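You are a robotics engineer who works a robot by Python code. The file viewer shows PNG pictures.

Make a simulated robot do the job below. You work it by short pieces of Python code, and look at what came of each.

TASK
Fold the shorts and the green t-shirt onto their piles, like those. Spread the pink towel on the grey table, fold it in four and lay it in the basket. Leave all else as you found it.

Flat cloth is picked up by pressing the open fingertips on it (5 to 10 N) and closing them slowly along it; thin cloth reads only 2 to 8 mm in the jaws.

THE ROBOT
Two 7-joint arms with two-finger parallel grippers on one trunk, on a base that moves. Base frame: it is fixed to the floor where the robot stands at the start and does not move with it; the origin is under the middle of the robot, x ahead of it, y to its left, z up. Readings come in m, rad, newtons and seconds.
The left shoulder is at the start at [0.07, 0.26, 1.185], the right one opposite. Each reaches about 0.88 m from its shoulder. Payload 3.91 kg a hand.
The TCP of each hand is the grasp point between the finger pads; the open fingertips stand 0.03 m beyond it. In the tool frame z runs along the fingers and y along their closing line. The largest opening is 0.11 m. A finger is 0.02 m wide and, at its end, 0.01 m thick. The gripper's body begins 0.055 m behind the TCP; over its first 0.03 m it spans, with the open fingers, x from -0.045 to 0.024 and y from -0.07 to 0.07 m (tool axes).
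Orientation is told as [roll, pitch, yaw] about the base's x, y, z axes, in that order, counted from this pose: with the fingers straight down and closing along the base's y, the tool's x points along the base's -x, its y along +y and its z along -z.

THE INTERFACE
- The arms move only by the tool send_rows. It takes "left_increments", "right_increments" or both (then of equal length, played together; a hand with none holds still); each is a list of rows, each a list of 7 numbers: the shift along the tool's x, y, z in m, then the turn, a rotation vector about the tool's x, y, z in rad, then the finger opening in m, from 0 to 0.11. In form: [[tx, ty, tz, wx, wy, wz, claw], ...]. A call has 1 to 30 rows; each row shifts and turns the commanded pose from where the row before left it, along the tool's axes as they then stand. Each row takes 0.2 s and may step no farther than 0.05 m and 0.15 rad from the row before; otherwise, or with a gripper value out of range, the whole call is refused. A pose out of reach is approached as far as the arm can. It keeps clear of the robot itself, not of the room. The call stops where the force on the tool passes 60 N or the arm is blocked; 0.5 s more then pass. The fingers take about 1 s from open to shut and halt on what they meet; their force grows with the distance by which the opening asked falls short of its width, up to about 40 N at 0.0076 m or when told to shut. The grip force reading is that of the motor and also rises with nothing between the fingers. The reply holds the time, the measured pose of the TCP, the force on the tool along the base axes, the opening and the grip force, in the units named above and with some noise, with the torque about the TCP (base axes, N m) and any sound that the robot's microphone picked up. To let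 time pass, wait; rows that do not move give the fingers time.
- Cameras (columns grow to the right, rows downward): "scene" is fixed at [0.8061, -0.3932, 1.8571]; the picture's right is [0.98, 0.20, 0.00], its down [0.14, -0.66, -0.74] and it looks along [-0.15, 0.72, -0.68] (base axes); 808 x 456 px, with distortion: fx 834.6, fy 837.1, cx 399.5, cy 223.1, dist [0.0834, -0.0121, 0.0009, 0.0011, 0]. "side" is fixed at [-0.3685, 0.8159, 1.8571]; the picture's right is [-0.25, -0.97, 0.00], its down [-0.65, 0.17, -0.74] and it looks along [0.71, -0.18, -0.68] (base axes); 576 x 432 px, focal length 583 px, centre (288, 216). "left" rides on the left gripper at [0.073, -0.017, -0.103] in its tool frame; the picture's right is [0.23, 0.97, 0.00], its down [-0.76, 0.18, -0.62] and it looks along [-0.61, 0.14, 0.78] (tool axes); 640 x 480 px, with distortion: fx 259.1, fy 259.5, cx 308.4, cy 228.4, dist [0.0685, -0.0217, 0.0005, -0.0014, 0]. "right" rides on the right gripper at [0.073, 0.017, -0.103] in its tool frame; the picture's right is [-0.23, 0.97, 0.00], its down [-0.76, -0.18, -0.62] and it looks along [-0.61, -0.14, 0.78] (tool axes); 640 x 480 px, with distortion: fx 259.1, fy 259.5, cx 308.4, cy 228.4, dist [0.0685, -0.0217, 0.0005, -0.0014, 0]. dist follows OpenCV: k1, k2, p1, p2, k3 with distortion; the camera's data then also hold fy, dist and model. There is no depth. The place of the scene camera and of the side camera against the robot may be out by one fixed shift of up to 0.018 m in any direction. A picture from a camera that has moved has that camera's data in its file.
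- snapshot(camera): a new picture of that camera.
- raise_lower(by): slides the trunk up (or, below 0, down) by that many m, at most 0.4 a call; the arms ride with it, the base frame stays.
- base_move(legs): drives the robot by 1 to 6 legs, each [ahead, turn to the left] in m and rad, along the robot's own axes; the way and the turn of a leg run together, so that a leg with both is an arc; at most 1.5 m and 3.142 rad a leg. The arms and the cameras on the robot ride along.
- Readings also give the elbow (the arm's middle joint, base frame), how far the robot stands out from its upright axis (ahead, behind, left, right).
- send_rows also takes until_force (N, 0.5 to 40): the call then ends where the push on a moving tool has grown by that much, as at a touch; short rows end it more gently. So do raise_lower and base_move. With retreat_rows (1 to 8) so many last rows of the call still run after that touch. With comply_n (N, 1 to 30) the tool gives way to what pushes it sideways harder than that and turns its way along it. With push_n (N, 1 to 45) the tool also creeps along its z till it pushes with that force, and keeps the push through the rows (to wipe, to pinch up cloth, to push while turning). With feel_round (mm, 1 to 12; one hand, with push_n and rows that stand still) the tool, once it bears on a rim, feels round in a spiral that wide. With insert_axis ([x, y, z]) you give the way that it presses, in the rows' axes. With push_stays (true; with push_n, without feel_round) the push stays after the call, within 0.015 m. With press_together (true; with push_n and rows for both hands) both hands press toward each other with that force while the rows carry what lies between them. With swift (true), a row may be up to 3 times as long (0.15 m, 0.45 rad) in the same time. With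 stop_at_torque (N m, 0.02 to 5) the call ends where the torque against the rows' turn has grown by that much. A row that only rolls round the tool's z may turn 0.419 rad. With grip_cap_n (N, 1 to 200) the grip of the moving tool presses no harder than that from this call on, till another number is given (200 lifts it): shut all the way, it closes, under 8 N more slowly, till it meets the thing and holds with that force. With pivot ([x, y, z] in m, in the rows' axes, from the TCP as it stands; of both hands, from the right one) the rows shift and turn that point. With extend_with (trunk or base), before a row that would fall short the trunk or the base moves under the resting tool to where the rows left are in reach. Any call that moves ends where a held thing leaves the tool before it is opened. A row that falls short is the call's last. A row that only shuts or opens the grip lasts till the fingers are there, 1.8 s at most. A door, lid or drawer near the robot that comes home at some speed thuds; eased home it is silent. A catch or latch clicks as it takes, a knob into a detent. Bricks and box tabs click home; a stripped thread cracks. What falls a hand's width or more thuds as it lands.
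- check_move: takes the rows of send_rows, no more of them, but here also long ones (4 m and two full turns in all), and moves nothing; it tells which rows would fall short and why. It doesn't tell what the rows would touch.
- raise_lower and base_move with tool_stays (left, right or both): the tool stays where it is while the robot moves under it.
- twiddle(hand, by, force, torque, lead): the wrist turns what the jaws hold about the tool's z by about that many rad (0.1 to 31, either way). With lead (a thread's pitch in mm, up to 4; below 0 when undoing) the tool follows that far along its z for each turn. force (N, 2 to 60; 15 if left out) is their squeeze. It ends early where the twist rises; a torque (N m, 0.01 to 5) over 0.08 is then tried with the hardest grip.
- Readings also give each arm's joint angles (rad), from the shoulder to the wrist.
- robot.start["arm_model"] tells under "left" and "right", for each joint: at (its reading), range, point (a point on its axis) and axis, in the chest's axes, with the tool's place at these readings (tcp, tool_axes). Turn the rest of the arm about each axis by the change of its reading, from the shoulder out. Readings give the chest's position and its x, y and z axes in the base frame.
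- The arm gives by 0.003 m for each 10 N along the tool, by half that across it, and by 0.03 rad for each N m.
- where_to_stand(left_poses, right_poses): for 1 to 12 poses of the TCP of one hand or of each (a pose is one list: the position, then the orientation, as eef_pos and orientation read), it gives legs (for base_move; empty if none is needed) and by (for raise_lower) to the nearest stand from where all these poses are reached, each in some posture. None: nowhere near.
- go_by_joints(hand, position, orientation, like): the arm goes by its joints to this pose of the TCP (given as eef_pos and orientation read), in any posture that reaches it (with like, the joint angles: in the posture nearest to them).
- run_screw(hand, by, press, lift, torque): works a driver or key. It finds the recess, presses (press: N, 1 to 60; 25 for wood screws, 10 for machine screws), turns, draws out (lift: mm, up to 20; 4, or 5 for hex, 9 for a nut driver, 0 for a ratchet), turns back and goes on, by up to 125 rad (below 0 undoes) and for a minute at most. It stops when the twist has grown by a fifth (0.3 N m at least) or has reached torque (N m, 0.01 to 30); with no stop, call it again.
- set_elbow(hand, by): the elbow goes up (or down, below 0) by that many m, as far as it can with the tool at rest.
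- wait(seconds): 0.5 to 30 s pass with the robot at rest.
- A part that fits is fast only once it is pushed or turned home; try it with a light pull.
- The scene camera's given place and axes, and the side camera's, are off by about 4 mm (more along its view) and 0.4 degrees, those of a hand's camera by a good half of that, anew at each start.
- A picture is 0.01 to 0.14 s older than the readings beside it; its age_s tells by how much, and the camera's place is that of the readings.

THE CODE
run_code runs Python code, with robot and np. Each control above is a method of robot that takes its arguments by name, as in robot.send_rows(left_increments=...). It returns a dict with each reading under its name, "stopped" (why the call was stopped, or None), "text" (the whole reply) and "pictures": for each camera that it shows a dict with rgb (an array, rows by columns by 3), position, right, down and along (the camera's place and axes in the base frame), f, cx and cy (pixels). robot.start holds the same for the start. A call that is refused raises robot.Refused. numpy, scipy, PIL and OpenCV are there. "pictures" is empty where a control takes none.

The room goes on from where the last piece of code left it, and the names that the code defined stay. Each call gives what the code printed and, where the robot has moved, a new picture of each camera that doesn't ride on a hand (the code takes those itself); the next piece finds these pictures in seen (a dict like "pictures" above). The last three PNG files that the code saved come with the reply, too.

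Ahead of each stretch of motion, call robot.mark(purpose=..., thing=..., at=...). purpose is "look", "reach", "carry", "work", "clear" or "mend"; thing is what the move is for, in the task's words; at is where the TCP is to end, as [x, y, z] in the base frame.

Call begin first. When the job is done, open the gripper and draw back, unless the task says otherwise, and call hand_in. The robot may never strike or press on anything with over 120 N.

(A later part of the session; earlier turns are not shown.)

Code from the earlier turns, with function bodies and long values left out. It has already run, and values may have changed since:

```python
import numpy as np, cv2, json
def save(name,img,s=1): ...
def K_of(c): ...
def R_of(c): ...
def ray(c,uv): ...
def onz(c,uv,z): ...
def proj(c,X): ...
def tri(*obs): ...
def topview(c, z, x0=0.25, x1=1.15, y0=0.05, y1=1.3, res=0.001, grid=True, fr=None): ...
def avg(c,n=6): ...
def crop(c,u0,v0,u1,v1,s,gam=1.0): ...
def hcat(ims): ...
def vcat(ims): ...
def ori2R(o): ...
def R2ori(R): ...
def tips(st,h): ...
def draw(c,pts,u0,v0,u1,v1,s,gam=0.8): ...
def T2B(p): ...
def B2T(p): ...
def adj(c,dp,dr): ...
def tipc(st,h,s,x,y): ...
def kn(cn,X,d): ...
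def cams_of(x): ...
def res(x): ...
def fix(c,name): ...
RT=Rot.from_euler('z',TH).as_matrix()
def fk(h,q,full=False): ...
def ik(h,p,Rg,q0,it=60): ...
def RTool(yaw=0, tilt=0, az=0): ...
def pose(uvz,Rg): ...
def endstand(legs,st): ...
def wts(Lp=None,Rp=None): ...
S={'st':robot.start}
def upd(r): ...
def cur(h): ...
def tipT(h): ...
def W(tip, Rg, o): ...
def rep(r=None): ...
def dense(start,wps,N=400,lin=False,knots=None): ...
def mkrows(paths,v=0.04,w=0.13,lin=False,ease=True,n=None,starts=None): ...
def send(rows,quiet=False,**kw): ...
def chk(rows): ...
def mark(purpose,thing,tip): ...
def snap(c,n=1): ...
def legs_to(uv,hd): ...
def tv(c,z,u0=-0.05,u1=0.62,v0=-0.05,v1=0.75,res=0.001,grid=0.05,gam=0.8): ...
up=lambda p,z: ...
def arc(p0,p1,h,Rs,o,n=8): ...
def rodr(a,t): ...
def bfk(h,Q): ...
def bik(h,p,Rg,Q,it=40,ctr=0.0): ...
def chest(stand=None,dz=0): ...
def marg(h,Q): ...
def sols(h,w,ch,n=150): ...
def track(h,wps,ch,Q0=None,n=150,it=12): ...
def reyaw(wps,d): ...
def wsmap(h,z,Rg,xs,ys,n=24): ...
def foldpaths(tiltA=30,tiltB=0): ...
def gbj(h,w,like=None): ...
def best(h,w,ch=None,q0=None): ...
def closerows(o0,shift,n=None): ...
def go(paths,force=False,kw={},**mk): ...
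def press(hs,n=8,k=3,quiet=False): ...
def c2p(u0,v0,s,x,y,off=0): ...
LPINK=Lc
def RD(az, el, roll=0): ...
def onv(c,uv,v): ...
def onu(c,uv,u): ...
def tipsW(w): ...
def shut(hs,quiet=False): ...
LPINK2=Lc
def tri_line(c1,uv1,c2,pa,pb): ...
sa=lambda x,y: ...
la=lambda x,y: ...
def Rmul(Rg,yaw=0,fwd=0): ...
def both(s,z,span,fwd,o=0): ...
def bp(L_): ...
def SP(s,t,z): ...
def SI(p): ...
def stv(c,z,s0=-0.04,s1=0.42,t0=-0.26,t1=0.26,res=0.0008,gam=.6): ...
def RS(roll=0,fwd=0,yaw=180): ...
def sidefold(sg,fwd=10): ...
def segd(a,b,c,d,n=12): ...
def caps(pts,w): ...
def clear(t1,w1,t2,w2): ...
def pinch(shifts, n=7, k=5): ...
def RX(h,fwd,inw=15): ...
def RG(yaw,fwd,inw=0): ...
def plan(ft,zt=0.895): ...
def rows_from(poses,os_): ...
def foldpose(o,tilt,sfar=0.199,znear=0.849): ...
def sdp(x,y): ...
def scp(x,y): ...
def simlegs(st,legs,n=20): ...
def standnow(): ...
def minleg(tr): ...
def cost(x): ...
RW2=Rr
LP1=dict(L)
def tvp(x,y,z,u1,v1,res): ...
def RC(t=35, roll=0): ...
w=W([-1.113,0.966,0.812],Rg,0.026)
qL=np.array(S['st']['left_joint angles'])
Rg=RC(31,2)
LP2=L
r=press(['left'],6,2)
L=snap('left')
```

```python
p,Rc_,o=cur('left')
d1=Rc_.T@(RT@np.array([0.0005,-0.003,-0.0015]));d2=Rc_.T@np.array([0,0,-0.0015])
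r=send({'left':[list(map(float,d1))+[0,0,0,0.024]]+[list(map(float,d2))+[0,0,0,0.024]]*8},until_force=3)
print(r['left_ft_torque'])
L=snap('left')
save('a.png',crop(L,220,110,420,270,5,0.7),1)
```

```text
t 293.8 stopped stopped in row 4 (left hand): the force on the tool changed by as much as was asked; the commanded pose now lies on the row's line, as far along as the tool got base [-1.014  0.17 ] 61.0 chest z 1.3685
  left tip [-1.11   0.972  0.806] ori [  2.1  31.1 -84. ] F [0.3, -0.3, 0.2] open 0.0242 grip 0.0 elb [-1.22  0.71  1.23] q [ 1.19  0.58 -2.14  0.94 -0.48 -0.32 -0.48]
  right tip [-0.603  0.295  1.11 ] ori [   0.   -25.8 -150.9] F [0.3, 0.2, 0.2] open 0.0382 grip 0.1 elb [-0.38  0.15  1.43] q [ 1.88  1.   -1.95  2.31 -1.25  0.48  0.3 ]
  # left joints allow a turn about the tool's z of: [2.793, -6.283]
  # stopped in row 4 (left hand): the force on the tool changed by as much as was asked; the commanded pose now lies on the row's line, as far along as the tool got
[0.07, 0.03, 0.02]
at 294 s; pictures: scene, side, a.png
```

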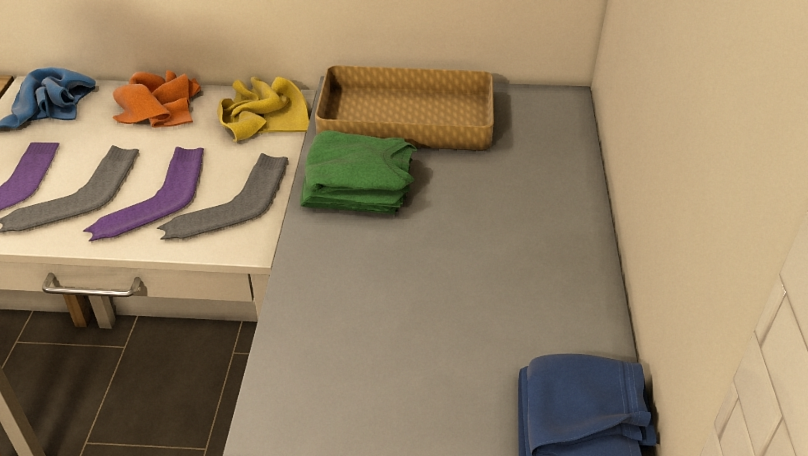

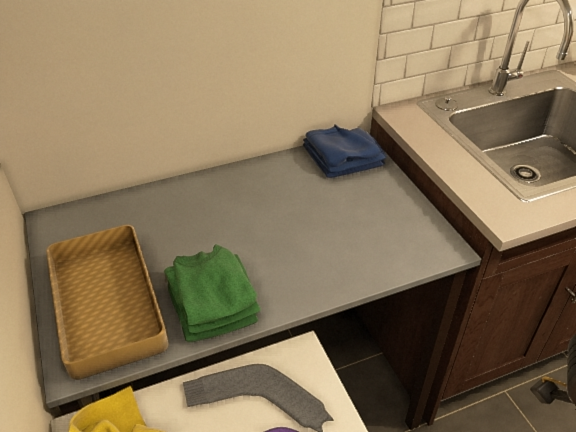

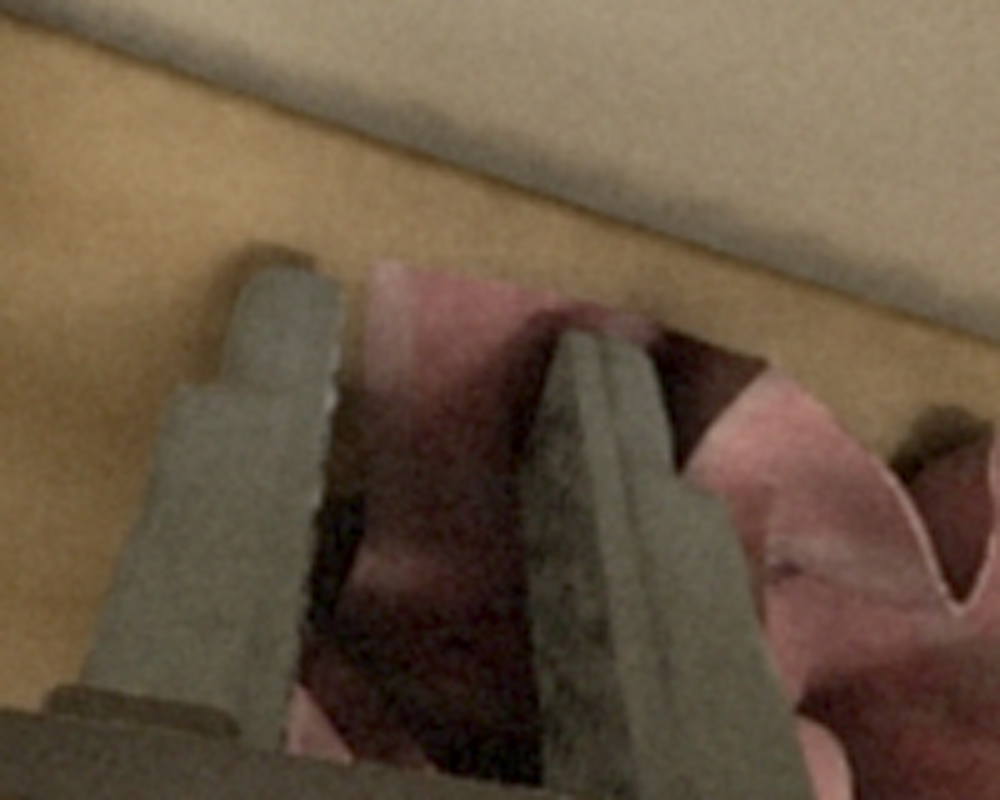

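```python
rows=[[0,0,0.001,0,0,0,0.024],[0,0,0.001,0,0,0,0.024],[0,0,0,0,0,0,0.024]]+[[0,-0.002,0,0,0,0,o] for o in (0.019,0.014,0.008,0.0)]+[[0,0,0,0,0,0,0.0]]*3
r=send({'left':rows},push_n=7)
print(r['left_ft_torque'])
L=snap('left')
save('a.png',crop(L,220,110,420,270,5,0.7),1)
```

```text
t 296.0 stopped None base [-1.014  0.17 ] 61.0 chest z 1.3686
  left tip [-1.117  0.972  0.805] ori [  2.3  31.2 -84.1] F [1.0, -3.1, 6.4] open 0.0 grip 30.7 elb [-1.23  0.71  1.23] q [ 1.19  0.6  -2.14  0.94 -0.46 -0.32 -0.49]
  right tip [-0.603  0.294  1.11 ] ori [  -0.1  -25.8 -150.9] F [0.3, 0.0, 0.1] open 0.0382 grip 0.1 elb [-0.38  0.15  1.43] q [ 1.88  1.   -1.95  2.31 -1.25  0.48  0.3 ]
  # left joints allow a turn about the tool's z of: [2.793, -6.283]
[0.02, 0.04, 0.04]
at 296 s; pictures: scene, side, a.png
```

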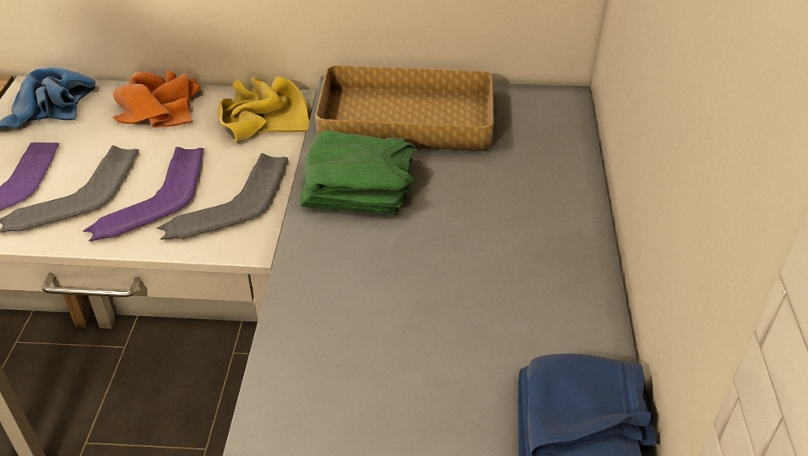

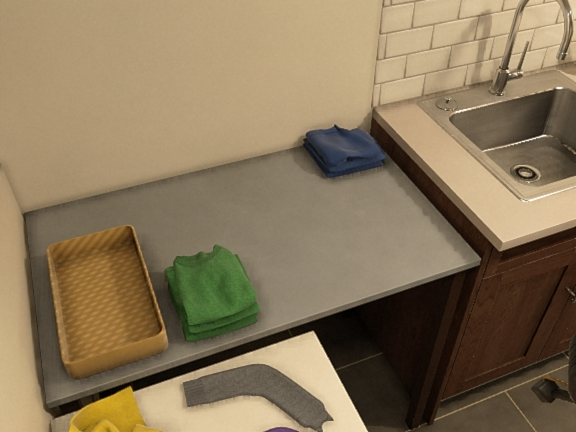

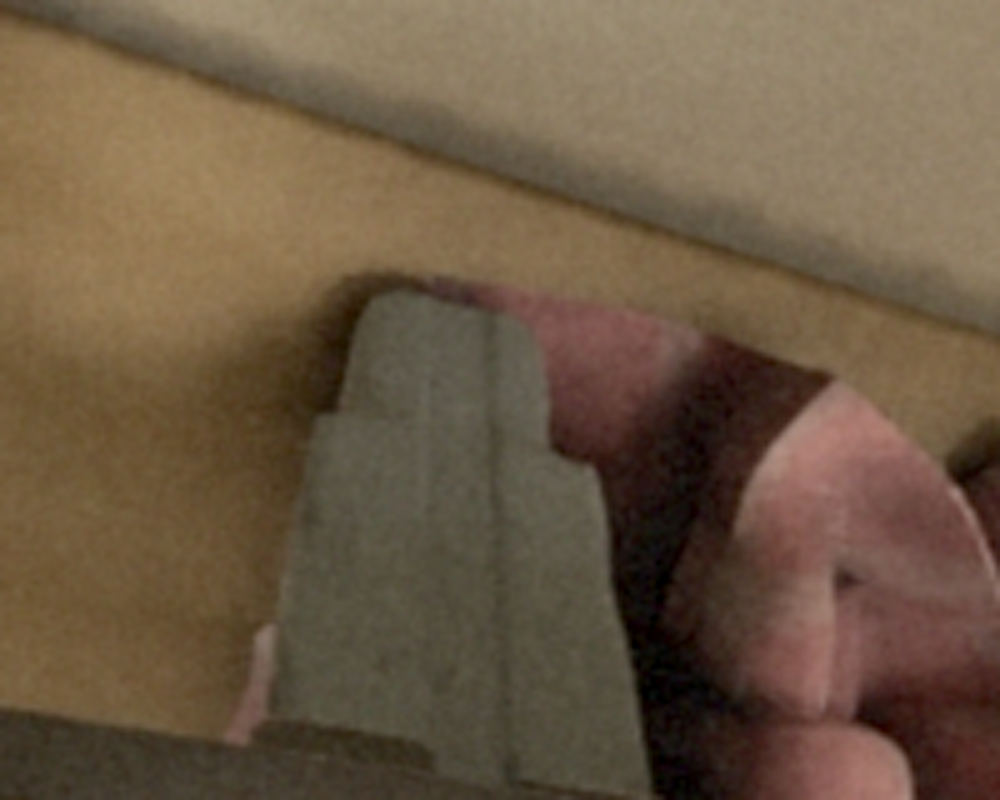

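```python
mark('mend','pink towel',[-1.1,0.97,0.806])
Rg=RC(29,0)
r=go({'left':[W([-1.115,0.971,0.8095],RC(30,1),0.004),W([-1.107,0.970,0.8095],Rg,0.012),W([-1.1005,0.970,0.809],Rg,0.022)]},v=0.005)
t0=np.array(r['left_ft_torque']);f0=np.array(r['left_ft_force'])
r=send({'left':[[0,0,0.0015,0,0,0,0.022]]*2+[[0,0,0,0,0,0,0.022]]*4},push_n=7)
print(RT.T@(np.array(r['left_ft_torque'])-t0),RT.T@(np.array(r['left_ft_force'])-f0))
L=snap('left')
save('a.png',crop(L,220,110,420,270,5,0.7),1)
```

```text
check(6 rows,/1): every row is in reach
t 297.6 stopped None base [-1.014  0.17 ] 61.0 chest z 1.3686
  left tip [-1.102  0.971  0.807] ori [  0.2  28.9 -84.5] F [0.3, -0.3, -0.1] open 0.0222 grip 0.1 elb [-1.21  0.71  1.23] q [ 1.2   0.55 -2.12  0.88 -0.55 -0.28 -0.48]
  right tip [-0.603  0.295  1.11 ] ori [   0.   -25.8 -150.9] F [0.1, 0.2, 0.0] open 0.0382 grip 0.1 elb [-0.38  0.15  1.43] q [ 1.88  1.   -1.95  2.31 -1.25  0.48  0.3 ]
  # left joints allow a turn about the tool's z of: [2.793, -6.283]
t 299.0 stopped None base [-1.014  0.17 ] 61.0 chest z 1.3686
  left tip [-1.101  0.972  0.805] ori [  0.1  29.  -84.5] F [0.1, -3.2, 7.0] open 0.0222 grip 0.2 elb [-1.2   0.71  1.23] q [ 1.19  0.53 -2.12  0.85 -0.55 -0.26 -0.48]
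  right tip [-0.603  0.294  1.11 ] ori [   0.   -25.8 -150.9] F [0.4, 0.3, 0.2] open 0.0382 grip 0.1 elb [-0.38  0.15  1.43] q [ 1.88  1.   -1.95  2.31 -1.25  0.48  0.3 ]
  # left joints allow a turn about the tool's z of: [2.793, -6.283]
[-0.051  0.068  0.01 ] [-0.592 -2.846  7.1  ]
at 299 s; pictures: scene, side, a.png
```

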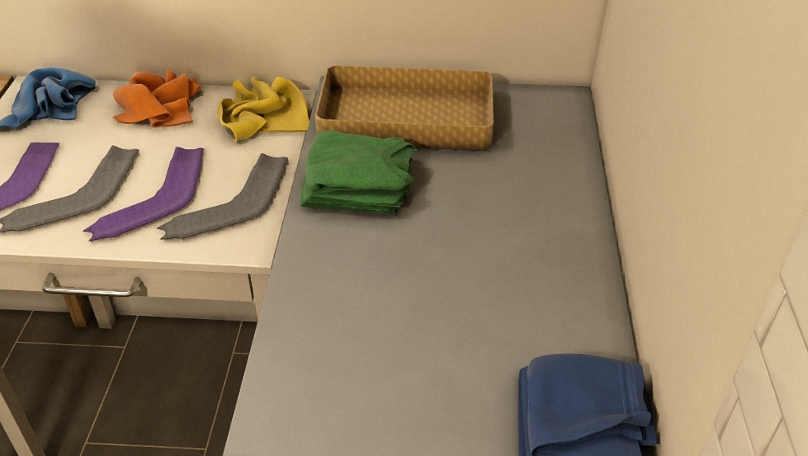

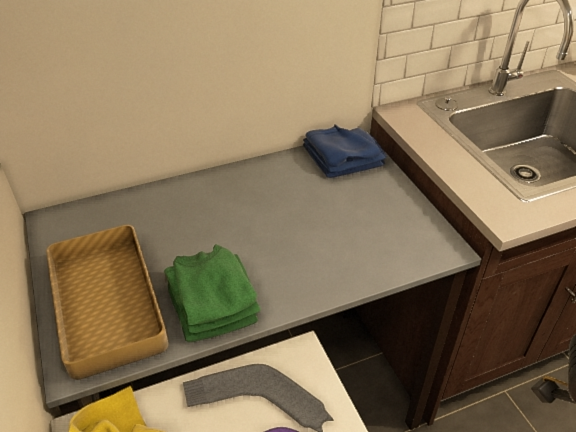

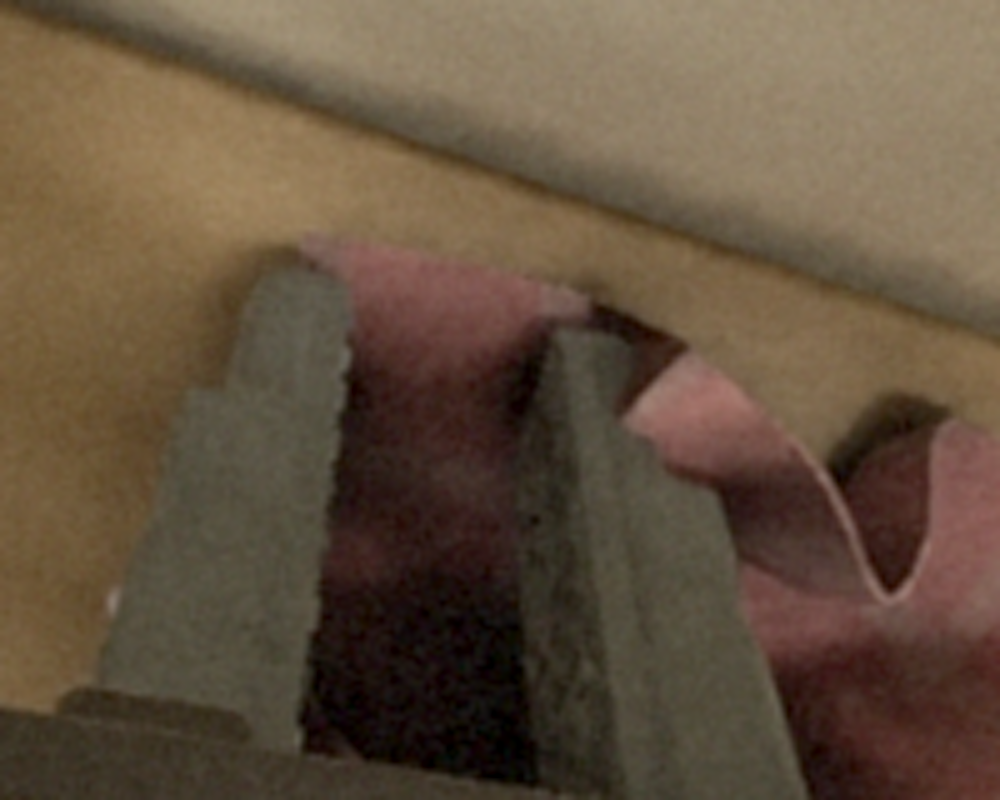

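```python
rows=[[0,0.0004,0,0.003,0,0,o] for o in (0.018,0.014)]+[[0,0.0004,0,0,0,0,o] for o in (0.009,0.0)]+[[0,0,0,0,0,0,0.0]]*3
print(RT.T@cur('left')[1])
rows[0][3]=rows[1][3]=0.0
r=send({'left':rows},push_n=8)
L=snap('left')
save('a.png',crop(L,220,110,420,270,5,0.7),1)
```

```text
[[-0.084  0.996 -0.044]
 [ 0.871  0.095  0.483]
 [ 0.485  0.002 -0.875]]
t 301.0 stopped None base [-1.014  0.17 ] 61.0 chest z 1.3686
  left tip [-1.1    0.972  0.805] ori [ -0.1  29.1 -84.8] F [-0.5, -2.9, 7.3] open 0.0 grip 30.6 elb [-1.2   0.71  1.23] q [ 1.19  0.53 -2.12  0.85 -0.55 -0.26 -0.48]
  right tip [-0.603  0.294  1.11 ] ori [  -0.1  -25.8 -150.9] F [0.4, 0.4, 0.2] open 0.0382 grip 0.0 elb [-0.38  0.15  1.43] q [ 1.88  1.   -1.95  2.31 -1.25  0.48  0.3 ]
  # left joints allow a turn about the tool's z of: [2.793, -6.283]
at 301 s; pictures: scene, side, a.png
```

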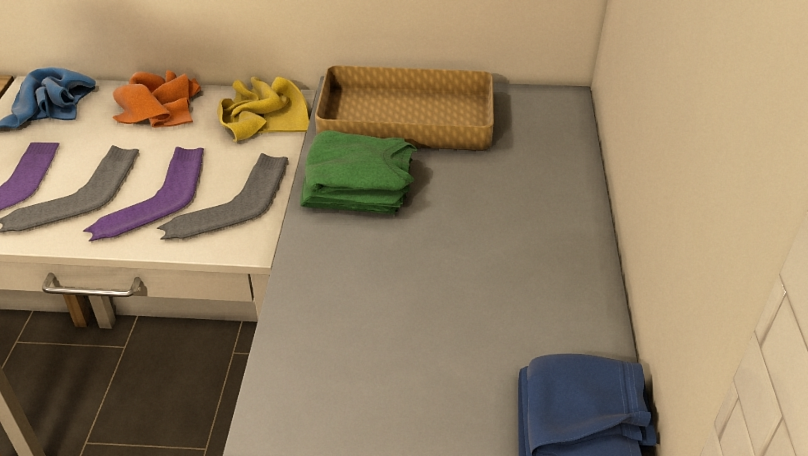

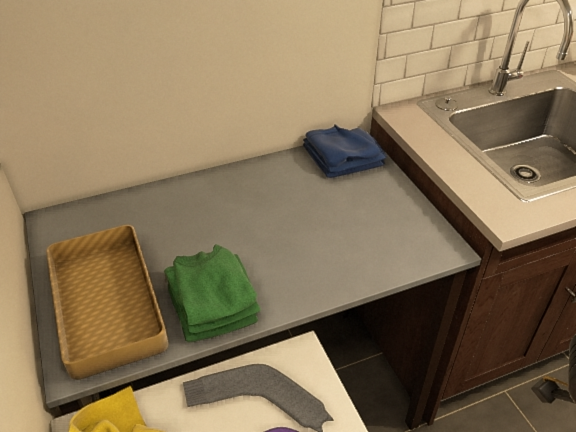

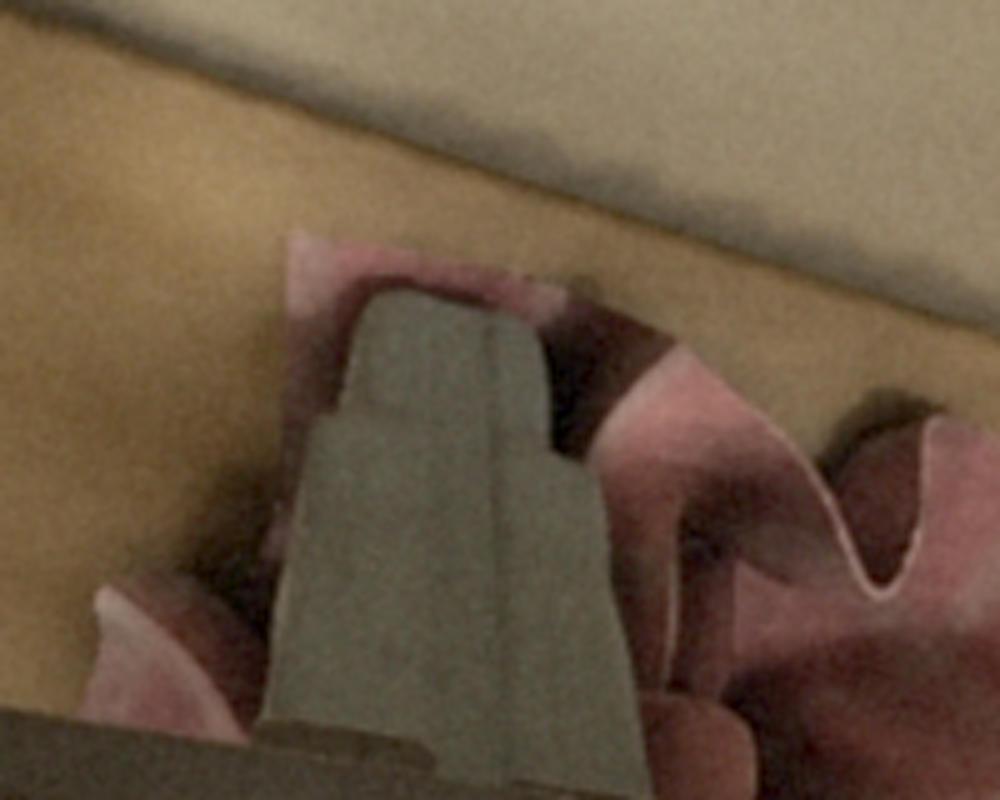

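```python
Rg=RC(29,0)
r=go({'left':[W([-1.102,0.971,0.82],Rg,0.004),W([-1.098,0.970,0.838],Rg,0.028),W([-1.083,0.971,0.836],Rg,0.038),W([-1.083,0.972,0.822],Rg,0.038),W([-1.083,0.972,0.8085],Rg,0.038)]},v=0.012)
L=snap('left')
save('a.png',crop(L,220,110,420,270,5,0.7),1)
```

```text
check(8 rows,/1): every row is in reach
t 303.1 stopped None base [-1.014  0.17 ] 61.0 chest z 1.3686
  left tip [-1.082  0.974  0.806] ori [  0.2  28.7 -84.8] F [0.4, -0.1, 0.4] open 0.0374 grip 0.0 elb [-1.19  0.7   1.22] q [ 1.19  0.49 -2.1   0.81 -0.57 -0.26 -0.49]
  right tip [-0.603  0.295  1.11 ] ori [   0.   -25.8 -150.9] F [0.2, 0.0, 0.0] open 0.0382 grip 0.2 elb [-0.38  0.15  1.43] q [ 1.88  1.   -1.95  2.31 -1.25  0.48  0.3 ]
  # left joints allow a turn about the tool's z of: [2.793, -6.283]
at 303 s; pictures: scene, side, a.png
```

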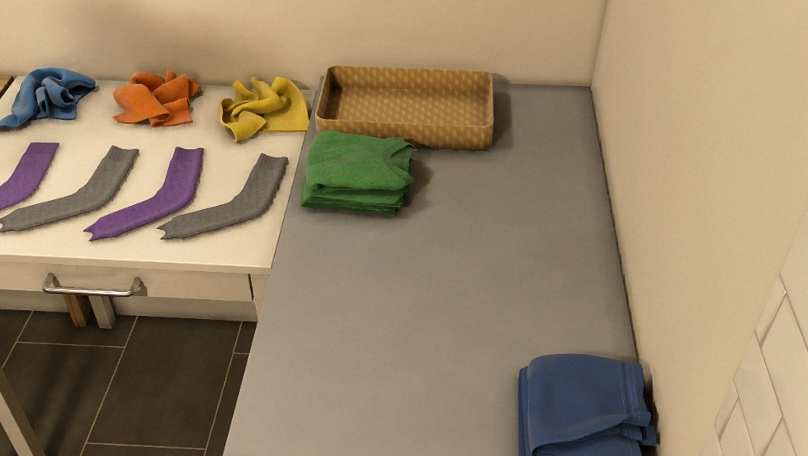

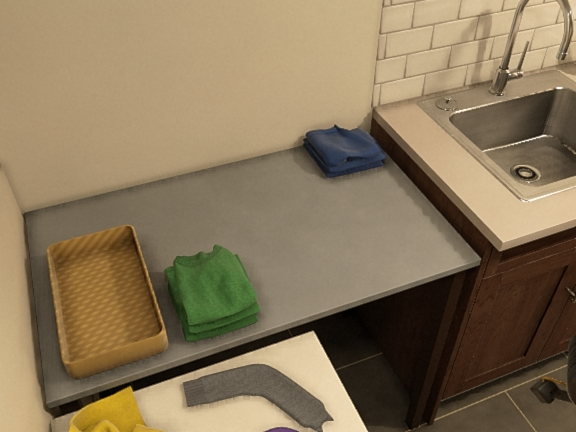

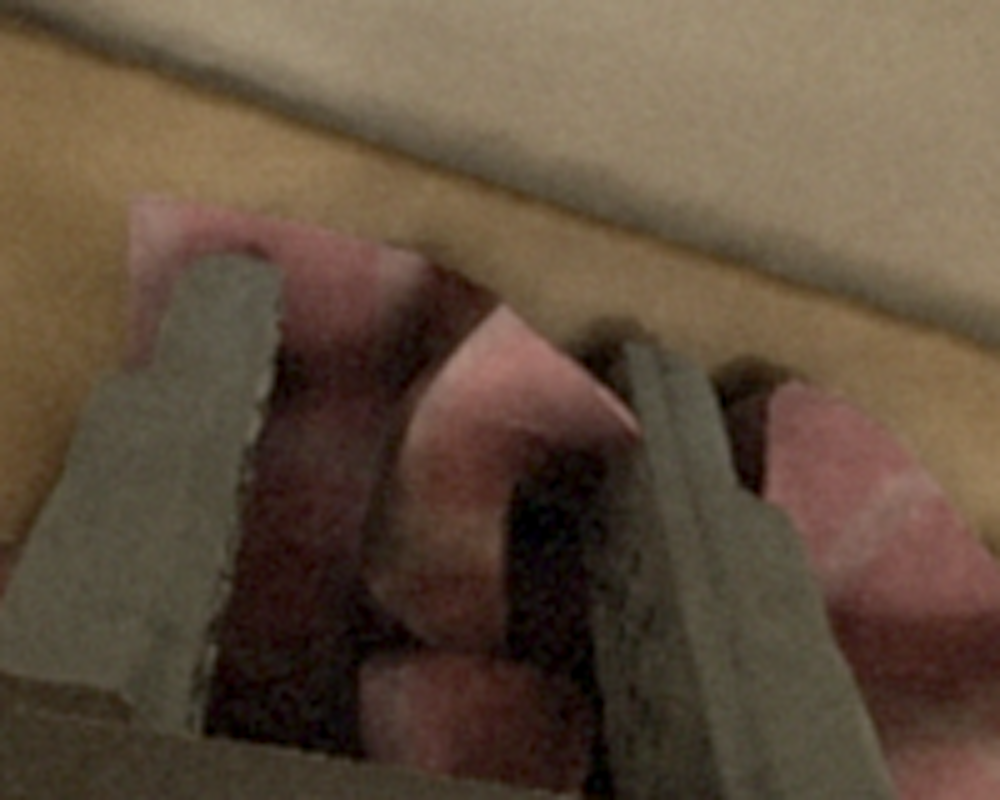

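```python
mark('reach','pink towel',[-1.083,0.972,0.807])
rows=[[0,-0.001,0,0,0,0,o] for o in (0.028,0.018,0.008,0.0)]+[[0,0,0,0,0,0,0.0]]*3
r=send({'left':rows})
L=snap('left');a=crop(L,220,110,420,270,4,0.7)
if r['left_opening']>0.0005:
    mark('carry','pink towel',[-1.06,0.85,1.25])
    r=go({'left':[W([-1.083,0.962,0.84],Rg,0),W([-1.068,0.925,0.93],RC(25),0)]},v=0.025)
L=snap('left')
save('a.png',hcat([a,crop(L,120,40,520,360,2,0.7)]),1)
```

```text
t 304.6 stopped None base [-1.014  0.17 ] 61.0 chest z 1.3686
  left tip [-1.086  0.974  0.805] ori [  0.2  28.7 -84.7] F [0.6, -0.1, 0.5] open 0.0 grip 31.1 elb [-1.19  0.7   1.22] q [ 1.18  0.5  -2.1   0.82 -0.57 -0.26 -0.49]
  right tip [-0.603  0.295  1.11 ] ori [   0.   -25.8 -150.9] F [0.4, 0.0, 0.1] open 0.0382 grip 0.0 elb [-0.38  0.15  1.43] q [ 1.88  1.   -1.95  2.31 -1.25  0.48  0.3 ]
  # left joints allow a turn about the tool's z of: [2.793, -6.283]
at 305 s; pictures: scene, side, a.png
```

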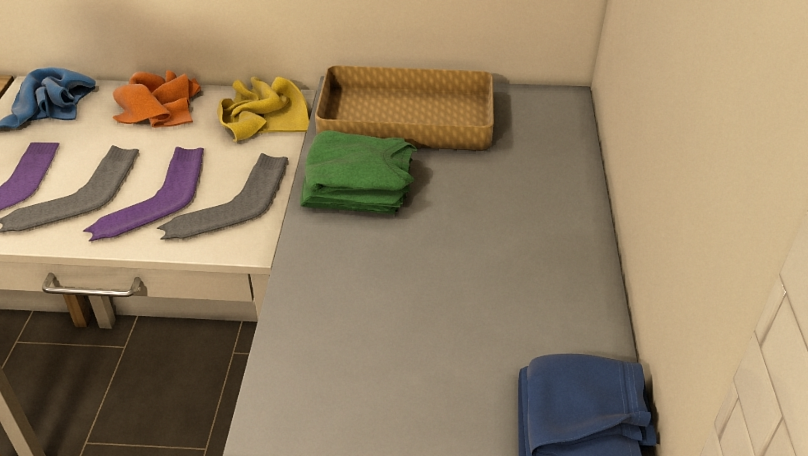

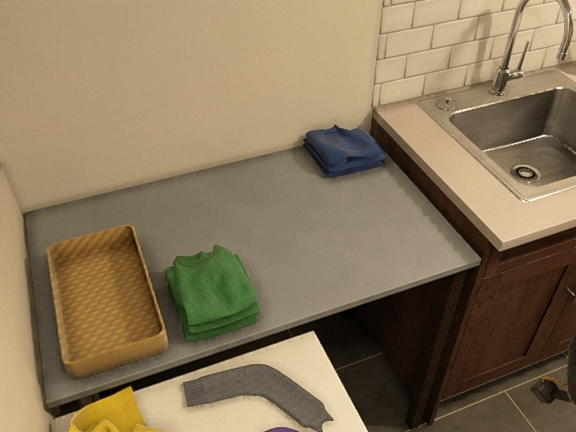

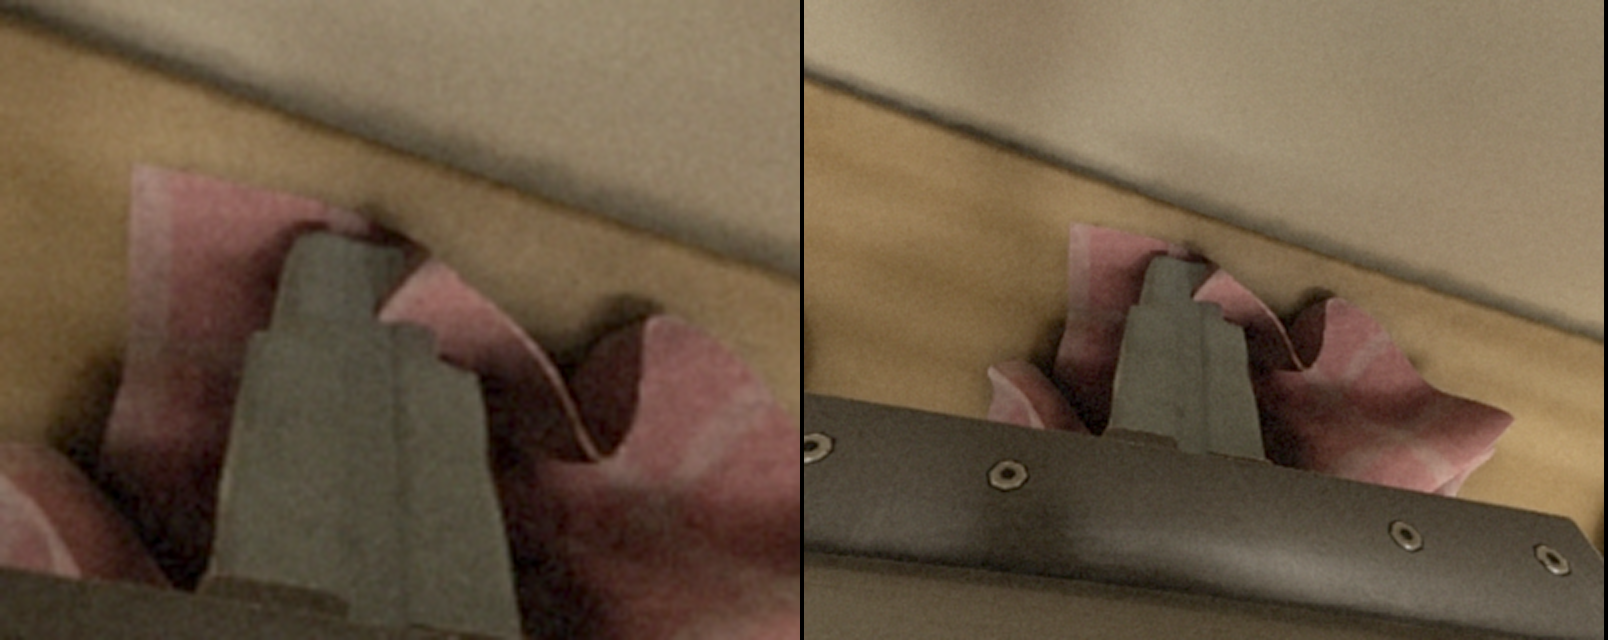

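```python
ims=[snap('left')['rgb'].astype(np.float32) for i in range(4)]
LP3=dict(L);LP3['rgb']=np.mean(ims+[L['rgb']],axis=0).astype(np.uint8)
save('a.png',hcat([tv(LP3,0.812,-1.15,-0.97,0.9,1.01,0.0002,0.02,0.6),tv(LP2,0.812,-1.15,-0.97,0.9,1.01,0.0002,0.02,0.6),tv(LP1,0.812,-1.15,-0.97,0.9,1.01,0.0002,0.02,0.6)]),1)
save('b.png',crop(LP3,240,130,420,260,7,0.6),1)
X,e=tri((LP1,c2p(240,80,7,410,68)),(LP2,(727/2-.5,327/2-.5)));print('crest',B2T(X),e,proj(LP3,X))
X,e=tri((LP1,c2p(240,80,7,163,100)),(LP2,(606/2-.5,298/2-.5)));print('corner',B2T(X),e,proj(LP3,X))
X,e=tri((LP1,c2p(240,80,7,920,190)),(LP2,(936/2-.5,437/2-.5)));print('right crest',B2T(X),e,proj(LP3,X))
X,e=tri((LP1,c2p(240,80,7,597,213)),(LP2,(784/2-.5,402/2-.5)));print('valley',B2T(X),e,proj(LP3,X))
```

```text
crest [-1.081  0.982  0.824] [0.0, 0.0] [[329.192 172.26 ]]
corner [-1.122  0.984  0.796] [0.0001, 0.0001] [[255.1   150.045]]
right crest [-0.999  0.966  0.833] [0.0, 0.0] [[473.86  248.402]]
valley [-1.049  0.964  0.817] [0.0003, 0.0003] [[371.528 220.986]]
at 305 s; pictures: a.png, b.png
```

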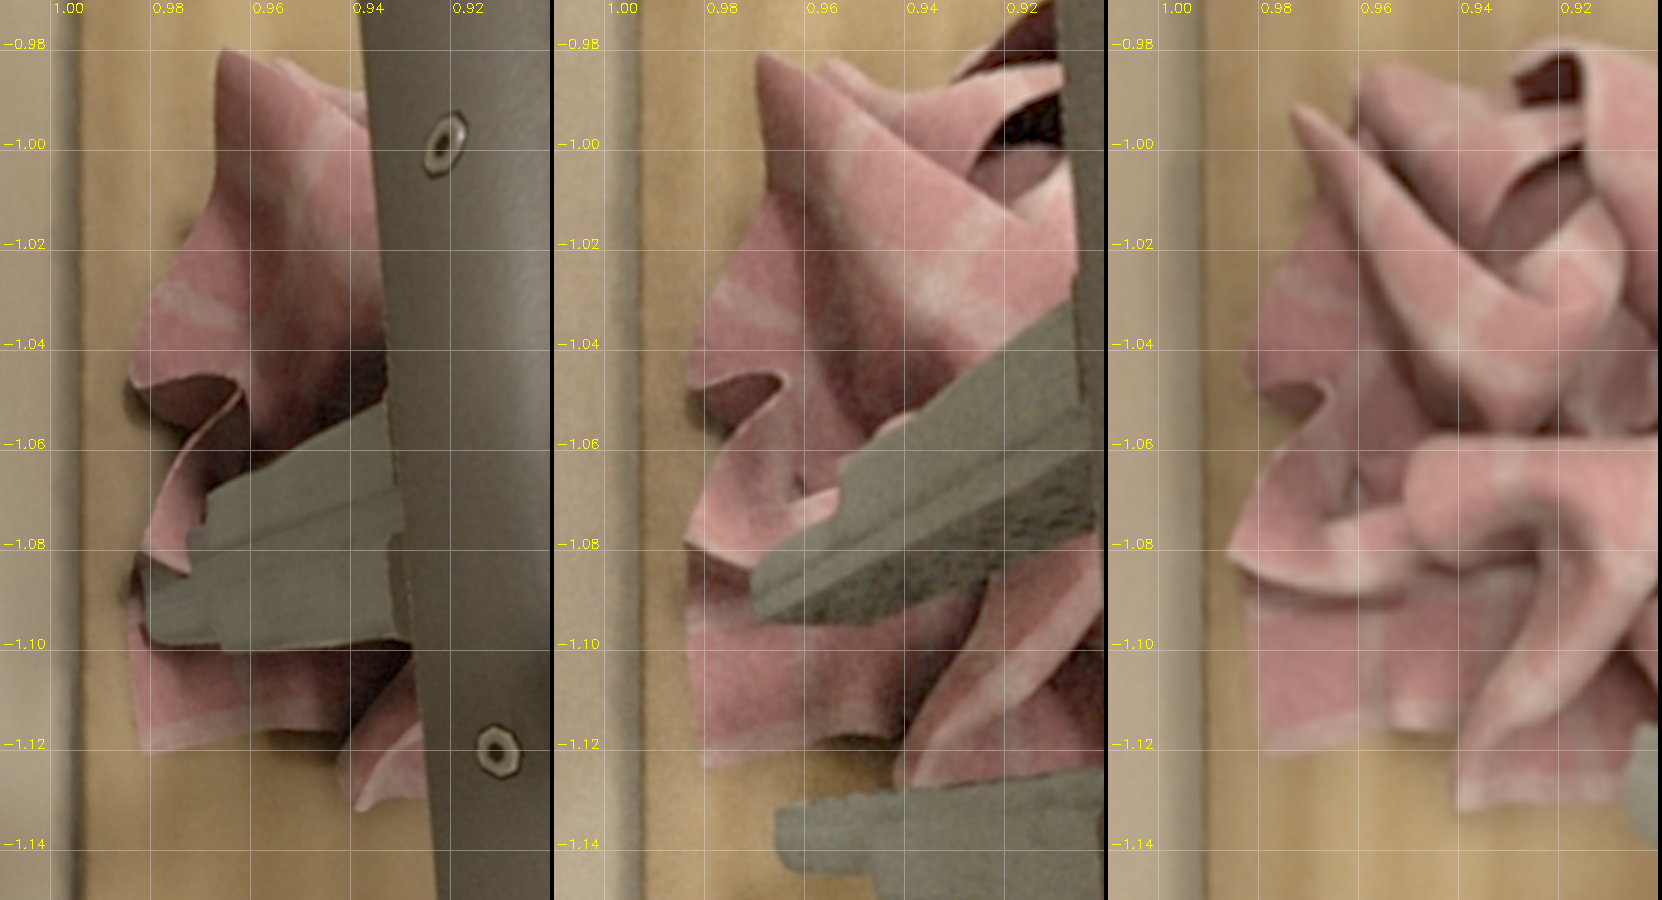

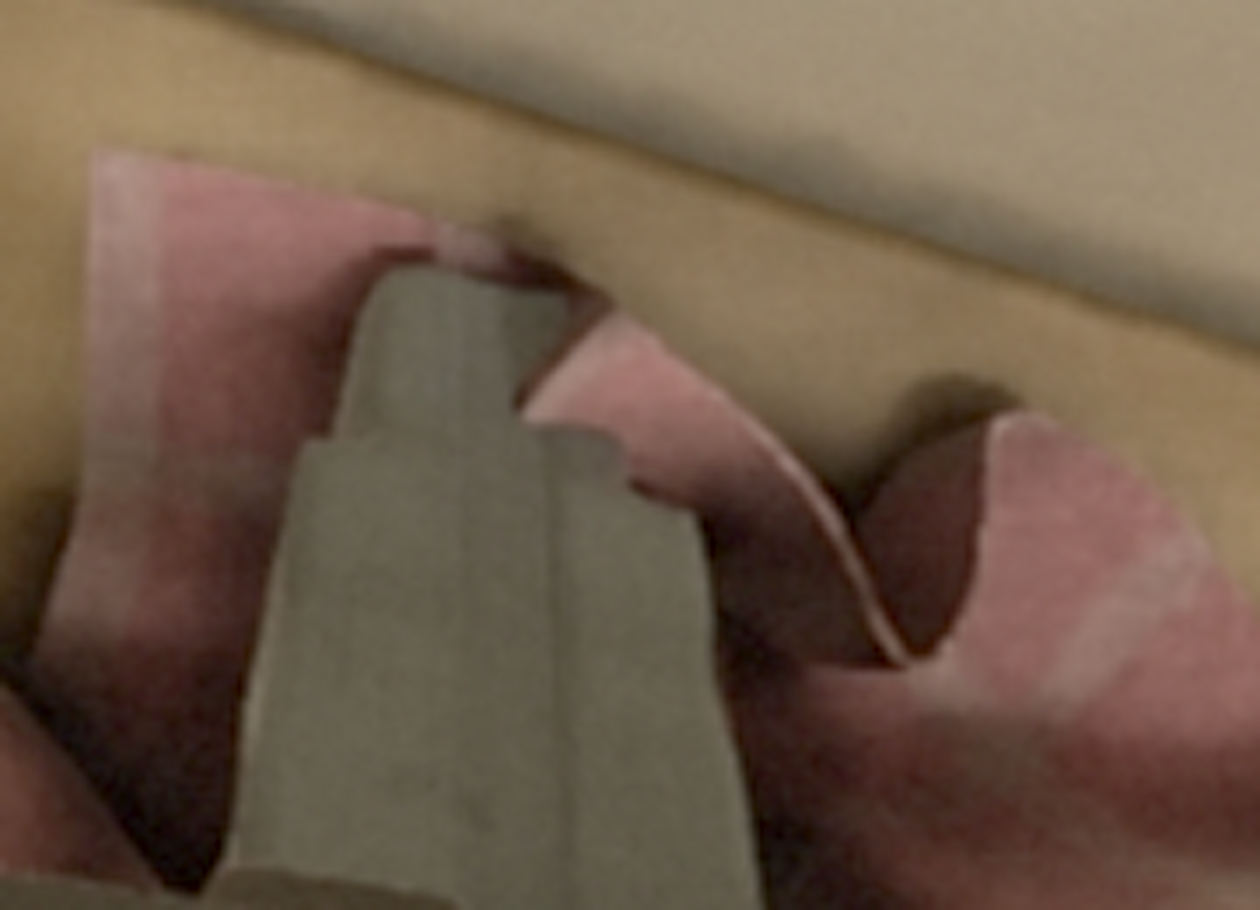

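```python
mark('clear','pink towel',[-1.08,0.86,1.0])
r=go({'left':[W([-1.082,0.955,0.815],Rg,0.0),W([-1.078,0.92,0.83],Rg,0.0),W([-1.082,0.89,0.90],RC(30),0.02),W([-1.085,0.875,0.99],RTool(260,30,80),0.045)]},v=0.025)
ims=[snap('left') for i in range(4)]
LP4=dict(ims[0]);LP4['rgb']=np.mean([i['rgb'] for i in ims],axis=0).astype(np.uint8)
save('a.png',hcat([tv(LP4,0.82,-1.15,-0.96,0.81,1.01,0.0003,0.02,0.6),tv(LP1,0.82,-1.15,-0.96,0.81,1.01,0.0003,0.02,0.6)]),1)
save('b.png',hcat([tv(LPINK2,0.0,-1.8,0.3,-1.7,0.3,0.003,0.2),tv(RW2,0.0,-1.8,0.3,-1.7,0.3,0.003,0.2)]),1)
save('c.png',hcat([tv(LPINK2,0.93,-1.0,0.7,-1.9,0.1,0.0025,0.2),tv(LPINK,0.93,-1.0,0.7,-1.9,0.1,0.0025,0.2)]),1)
```

```text
check(11 rows,/1): every row is in reach
t 307.5 stopped None base [-1.014  0.17 ] 61.0 chest z 1.3689
  left tip [-1.086  0.875  0.99 ] ori [   0.2   30.  -100. ] F [0.4, -0.3, 0.0] open 0.0456 grip 0.1 elb [-1.33  0.71  1.36] q [ 1.59  0.9  -2.05  1.82 -0.91 -0.58 -0.42]
  right tip [-0.603  0.295  1.11 ] ori [   0.   -25.8 -150.9] F [0.2, -0.1, 0.4] open 0.0382 grip 0.0 elb [-0.38  0.15  1.43] q [ 1.88  1.   -1.95  2.31 -1.24  0.48  0.3 ]
  # left joints allow a turn about the tool's z of: [2.618, -3.491]
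at 308 s; pictures: scene, side, a.png, b.png, c.png
```

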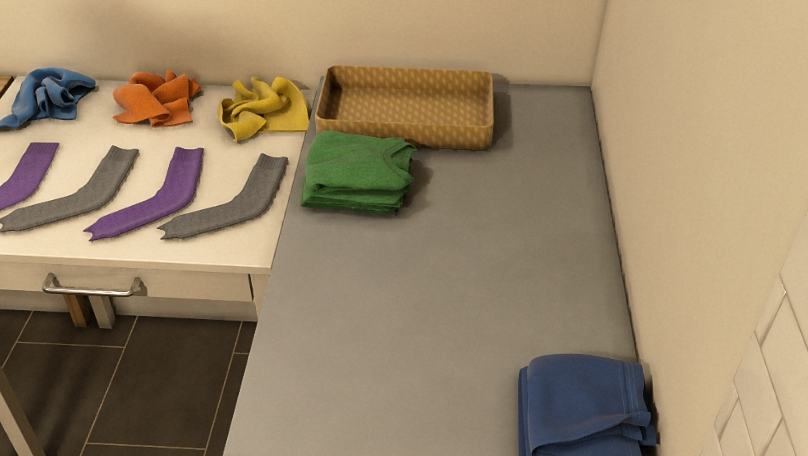

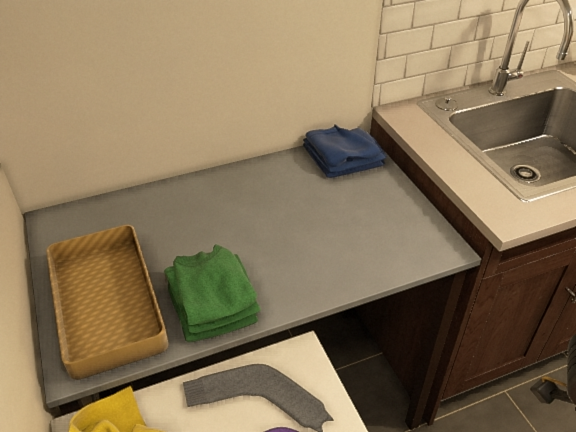

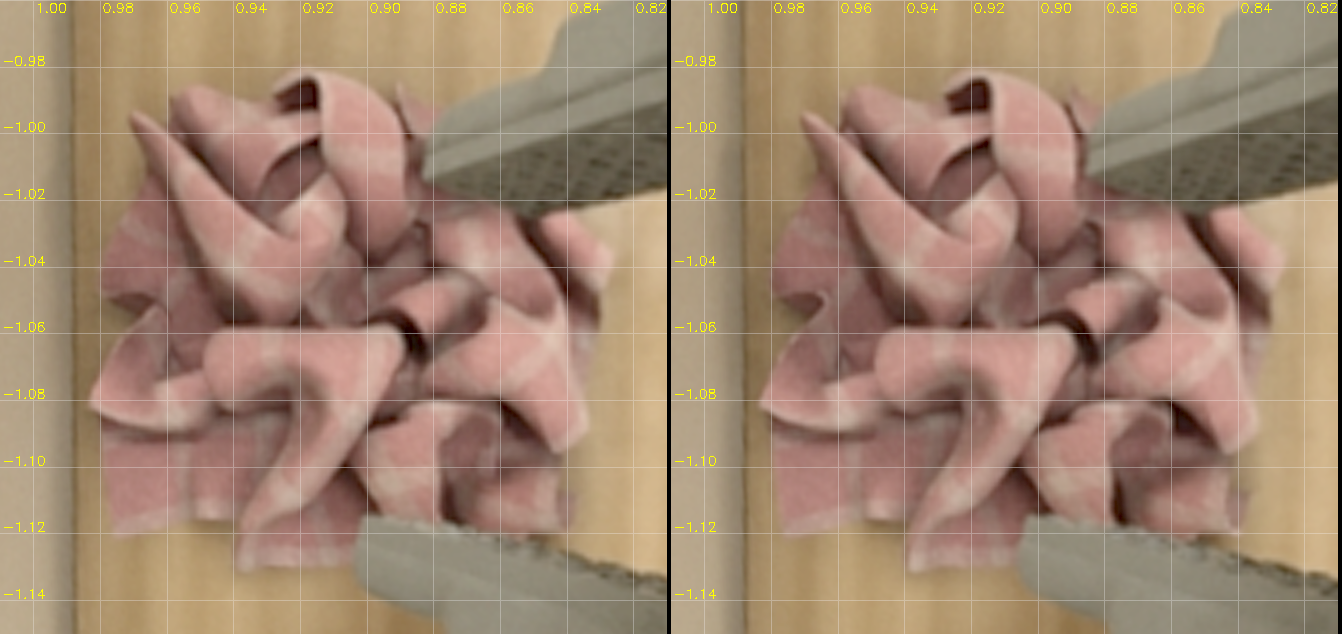

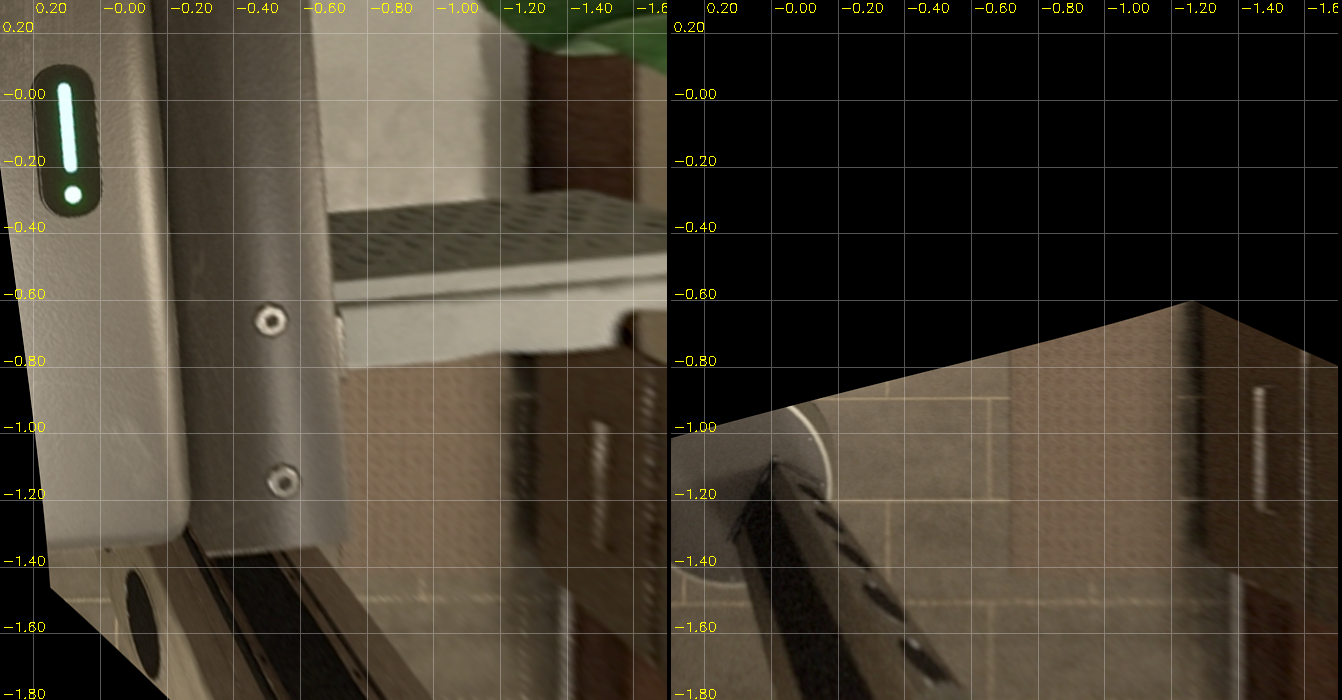

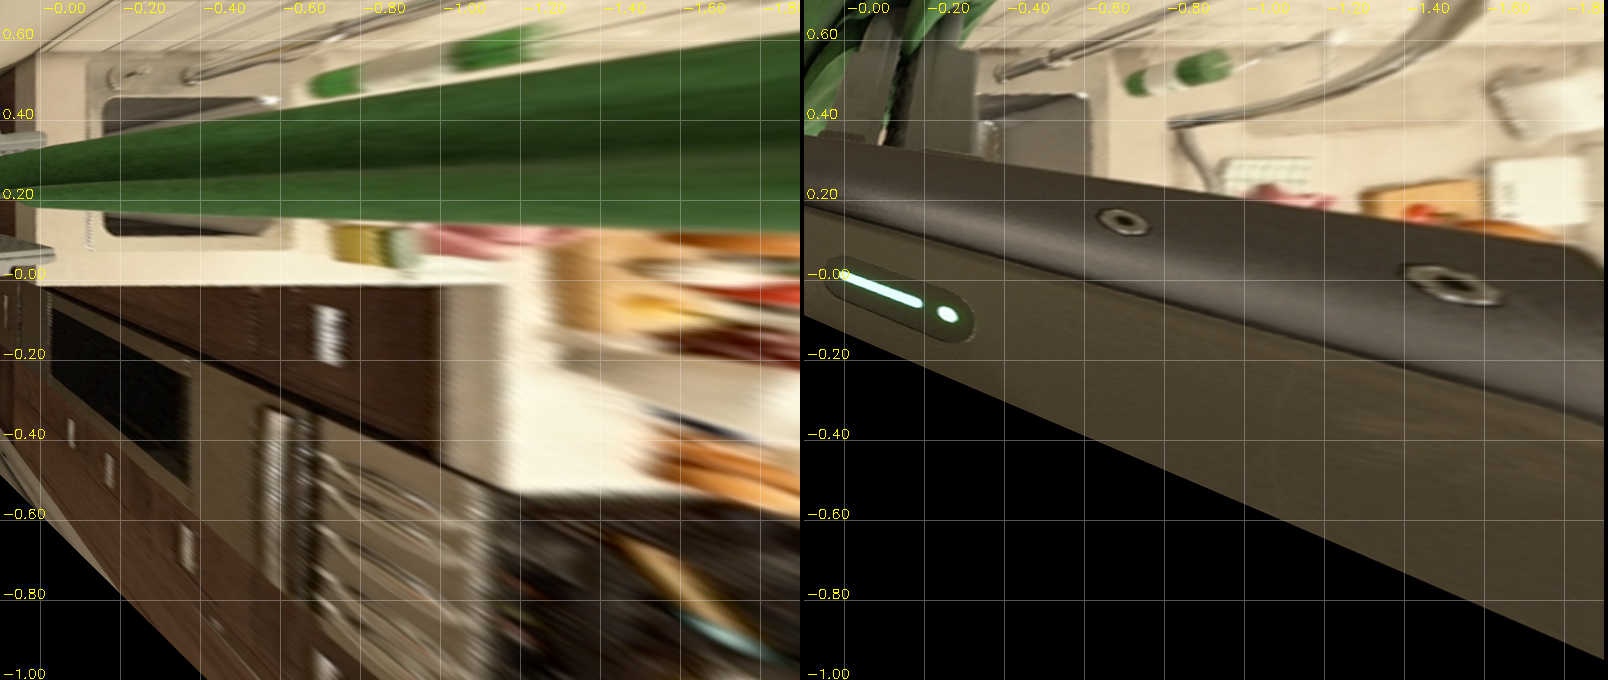

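```python
a=tv(LP4,0.82,-1.15,-0.96,0.81,1.01,0.0003,10,0.7).astype(np.float32);b=tv(LP1,0.82,-1.15,-0.96,0.81,1.01,0.0003,10,0.7).astype(np.float32)
ga,gb=[cv2.cvtColor(x,cv2.COLOR_RGB2GRAY) for x in (a,b)]
wm=np.eye(2,3,dtype=np.float32);cc,wm=cv2.findTransformECC(gb,ga,wm,cv2.MOTION_AFFINE);print(cc,wm)
aw=cv2.warpAffine(a,wm,a.shape[1::-1],flags=cv2.INTER_LINEAR+cv2.WARP_INVERSE_MAP)
save('a.png',hcat([aw.astype(np.uint8),b.astype(np.uint8),np.clip(np.abs(aw-b)*5,0,255).astype(np.uint8)]),1)
save('b.png',hcat([crop(LP4,285,85,365,145,12,0.7),crop(LP1,285,85,365,145,12,0.7)]),1)
```

```text
0.9813148541222828 [[ 1.005 -0.001 -1.022]
 [ 0.009  0.994 -1.248]]
at 308 s; pictures: b.png
```

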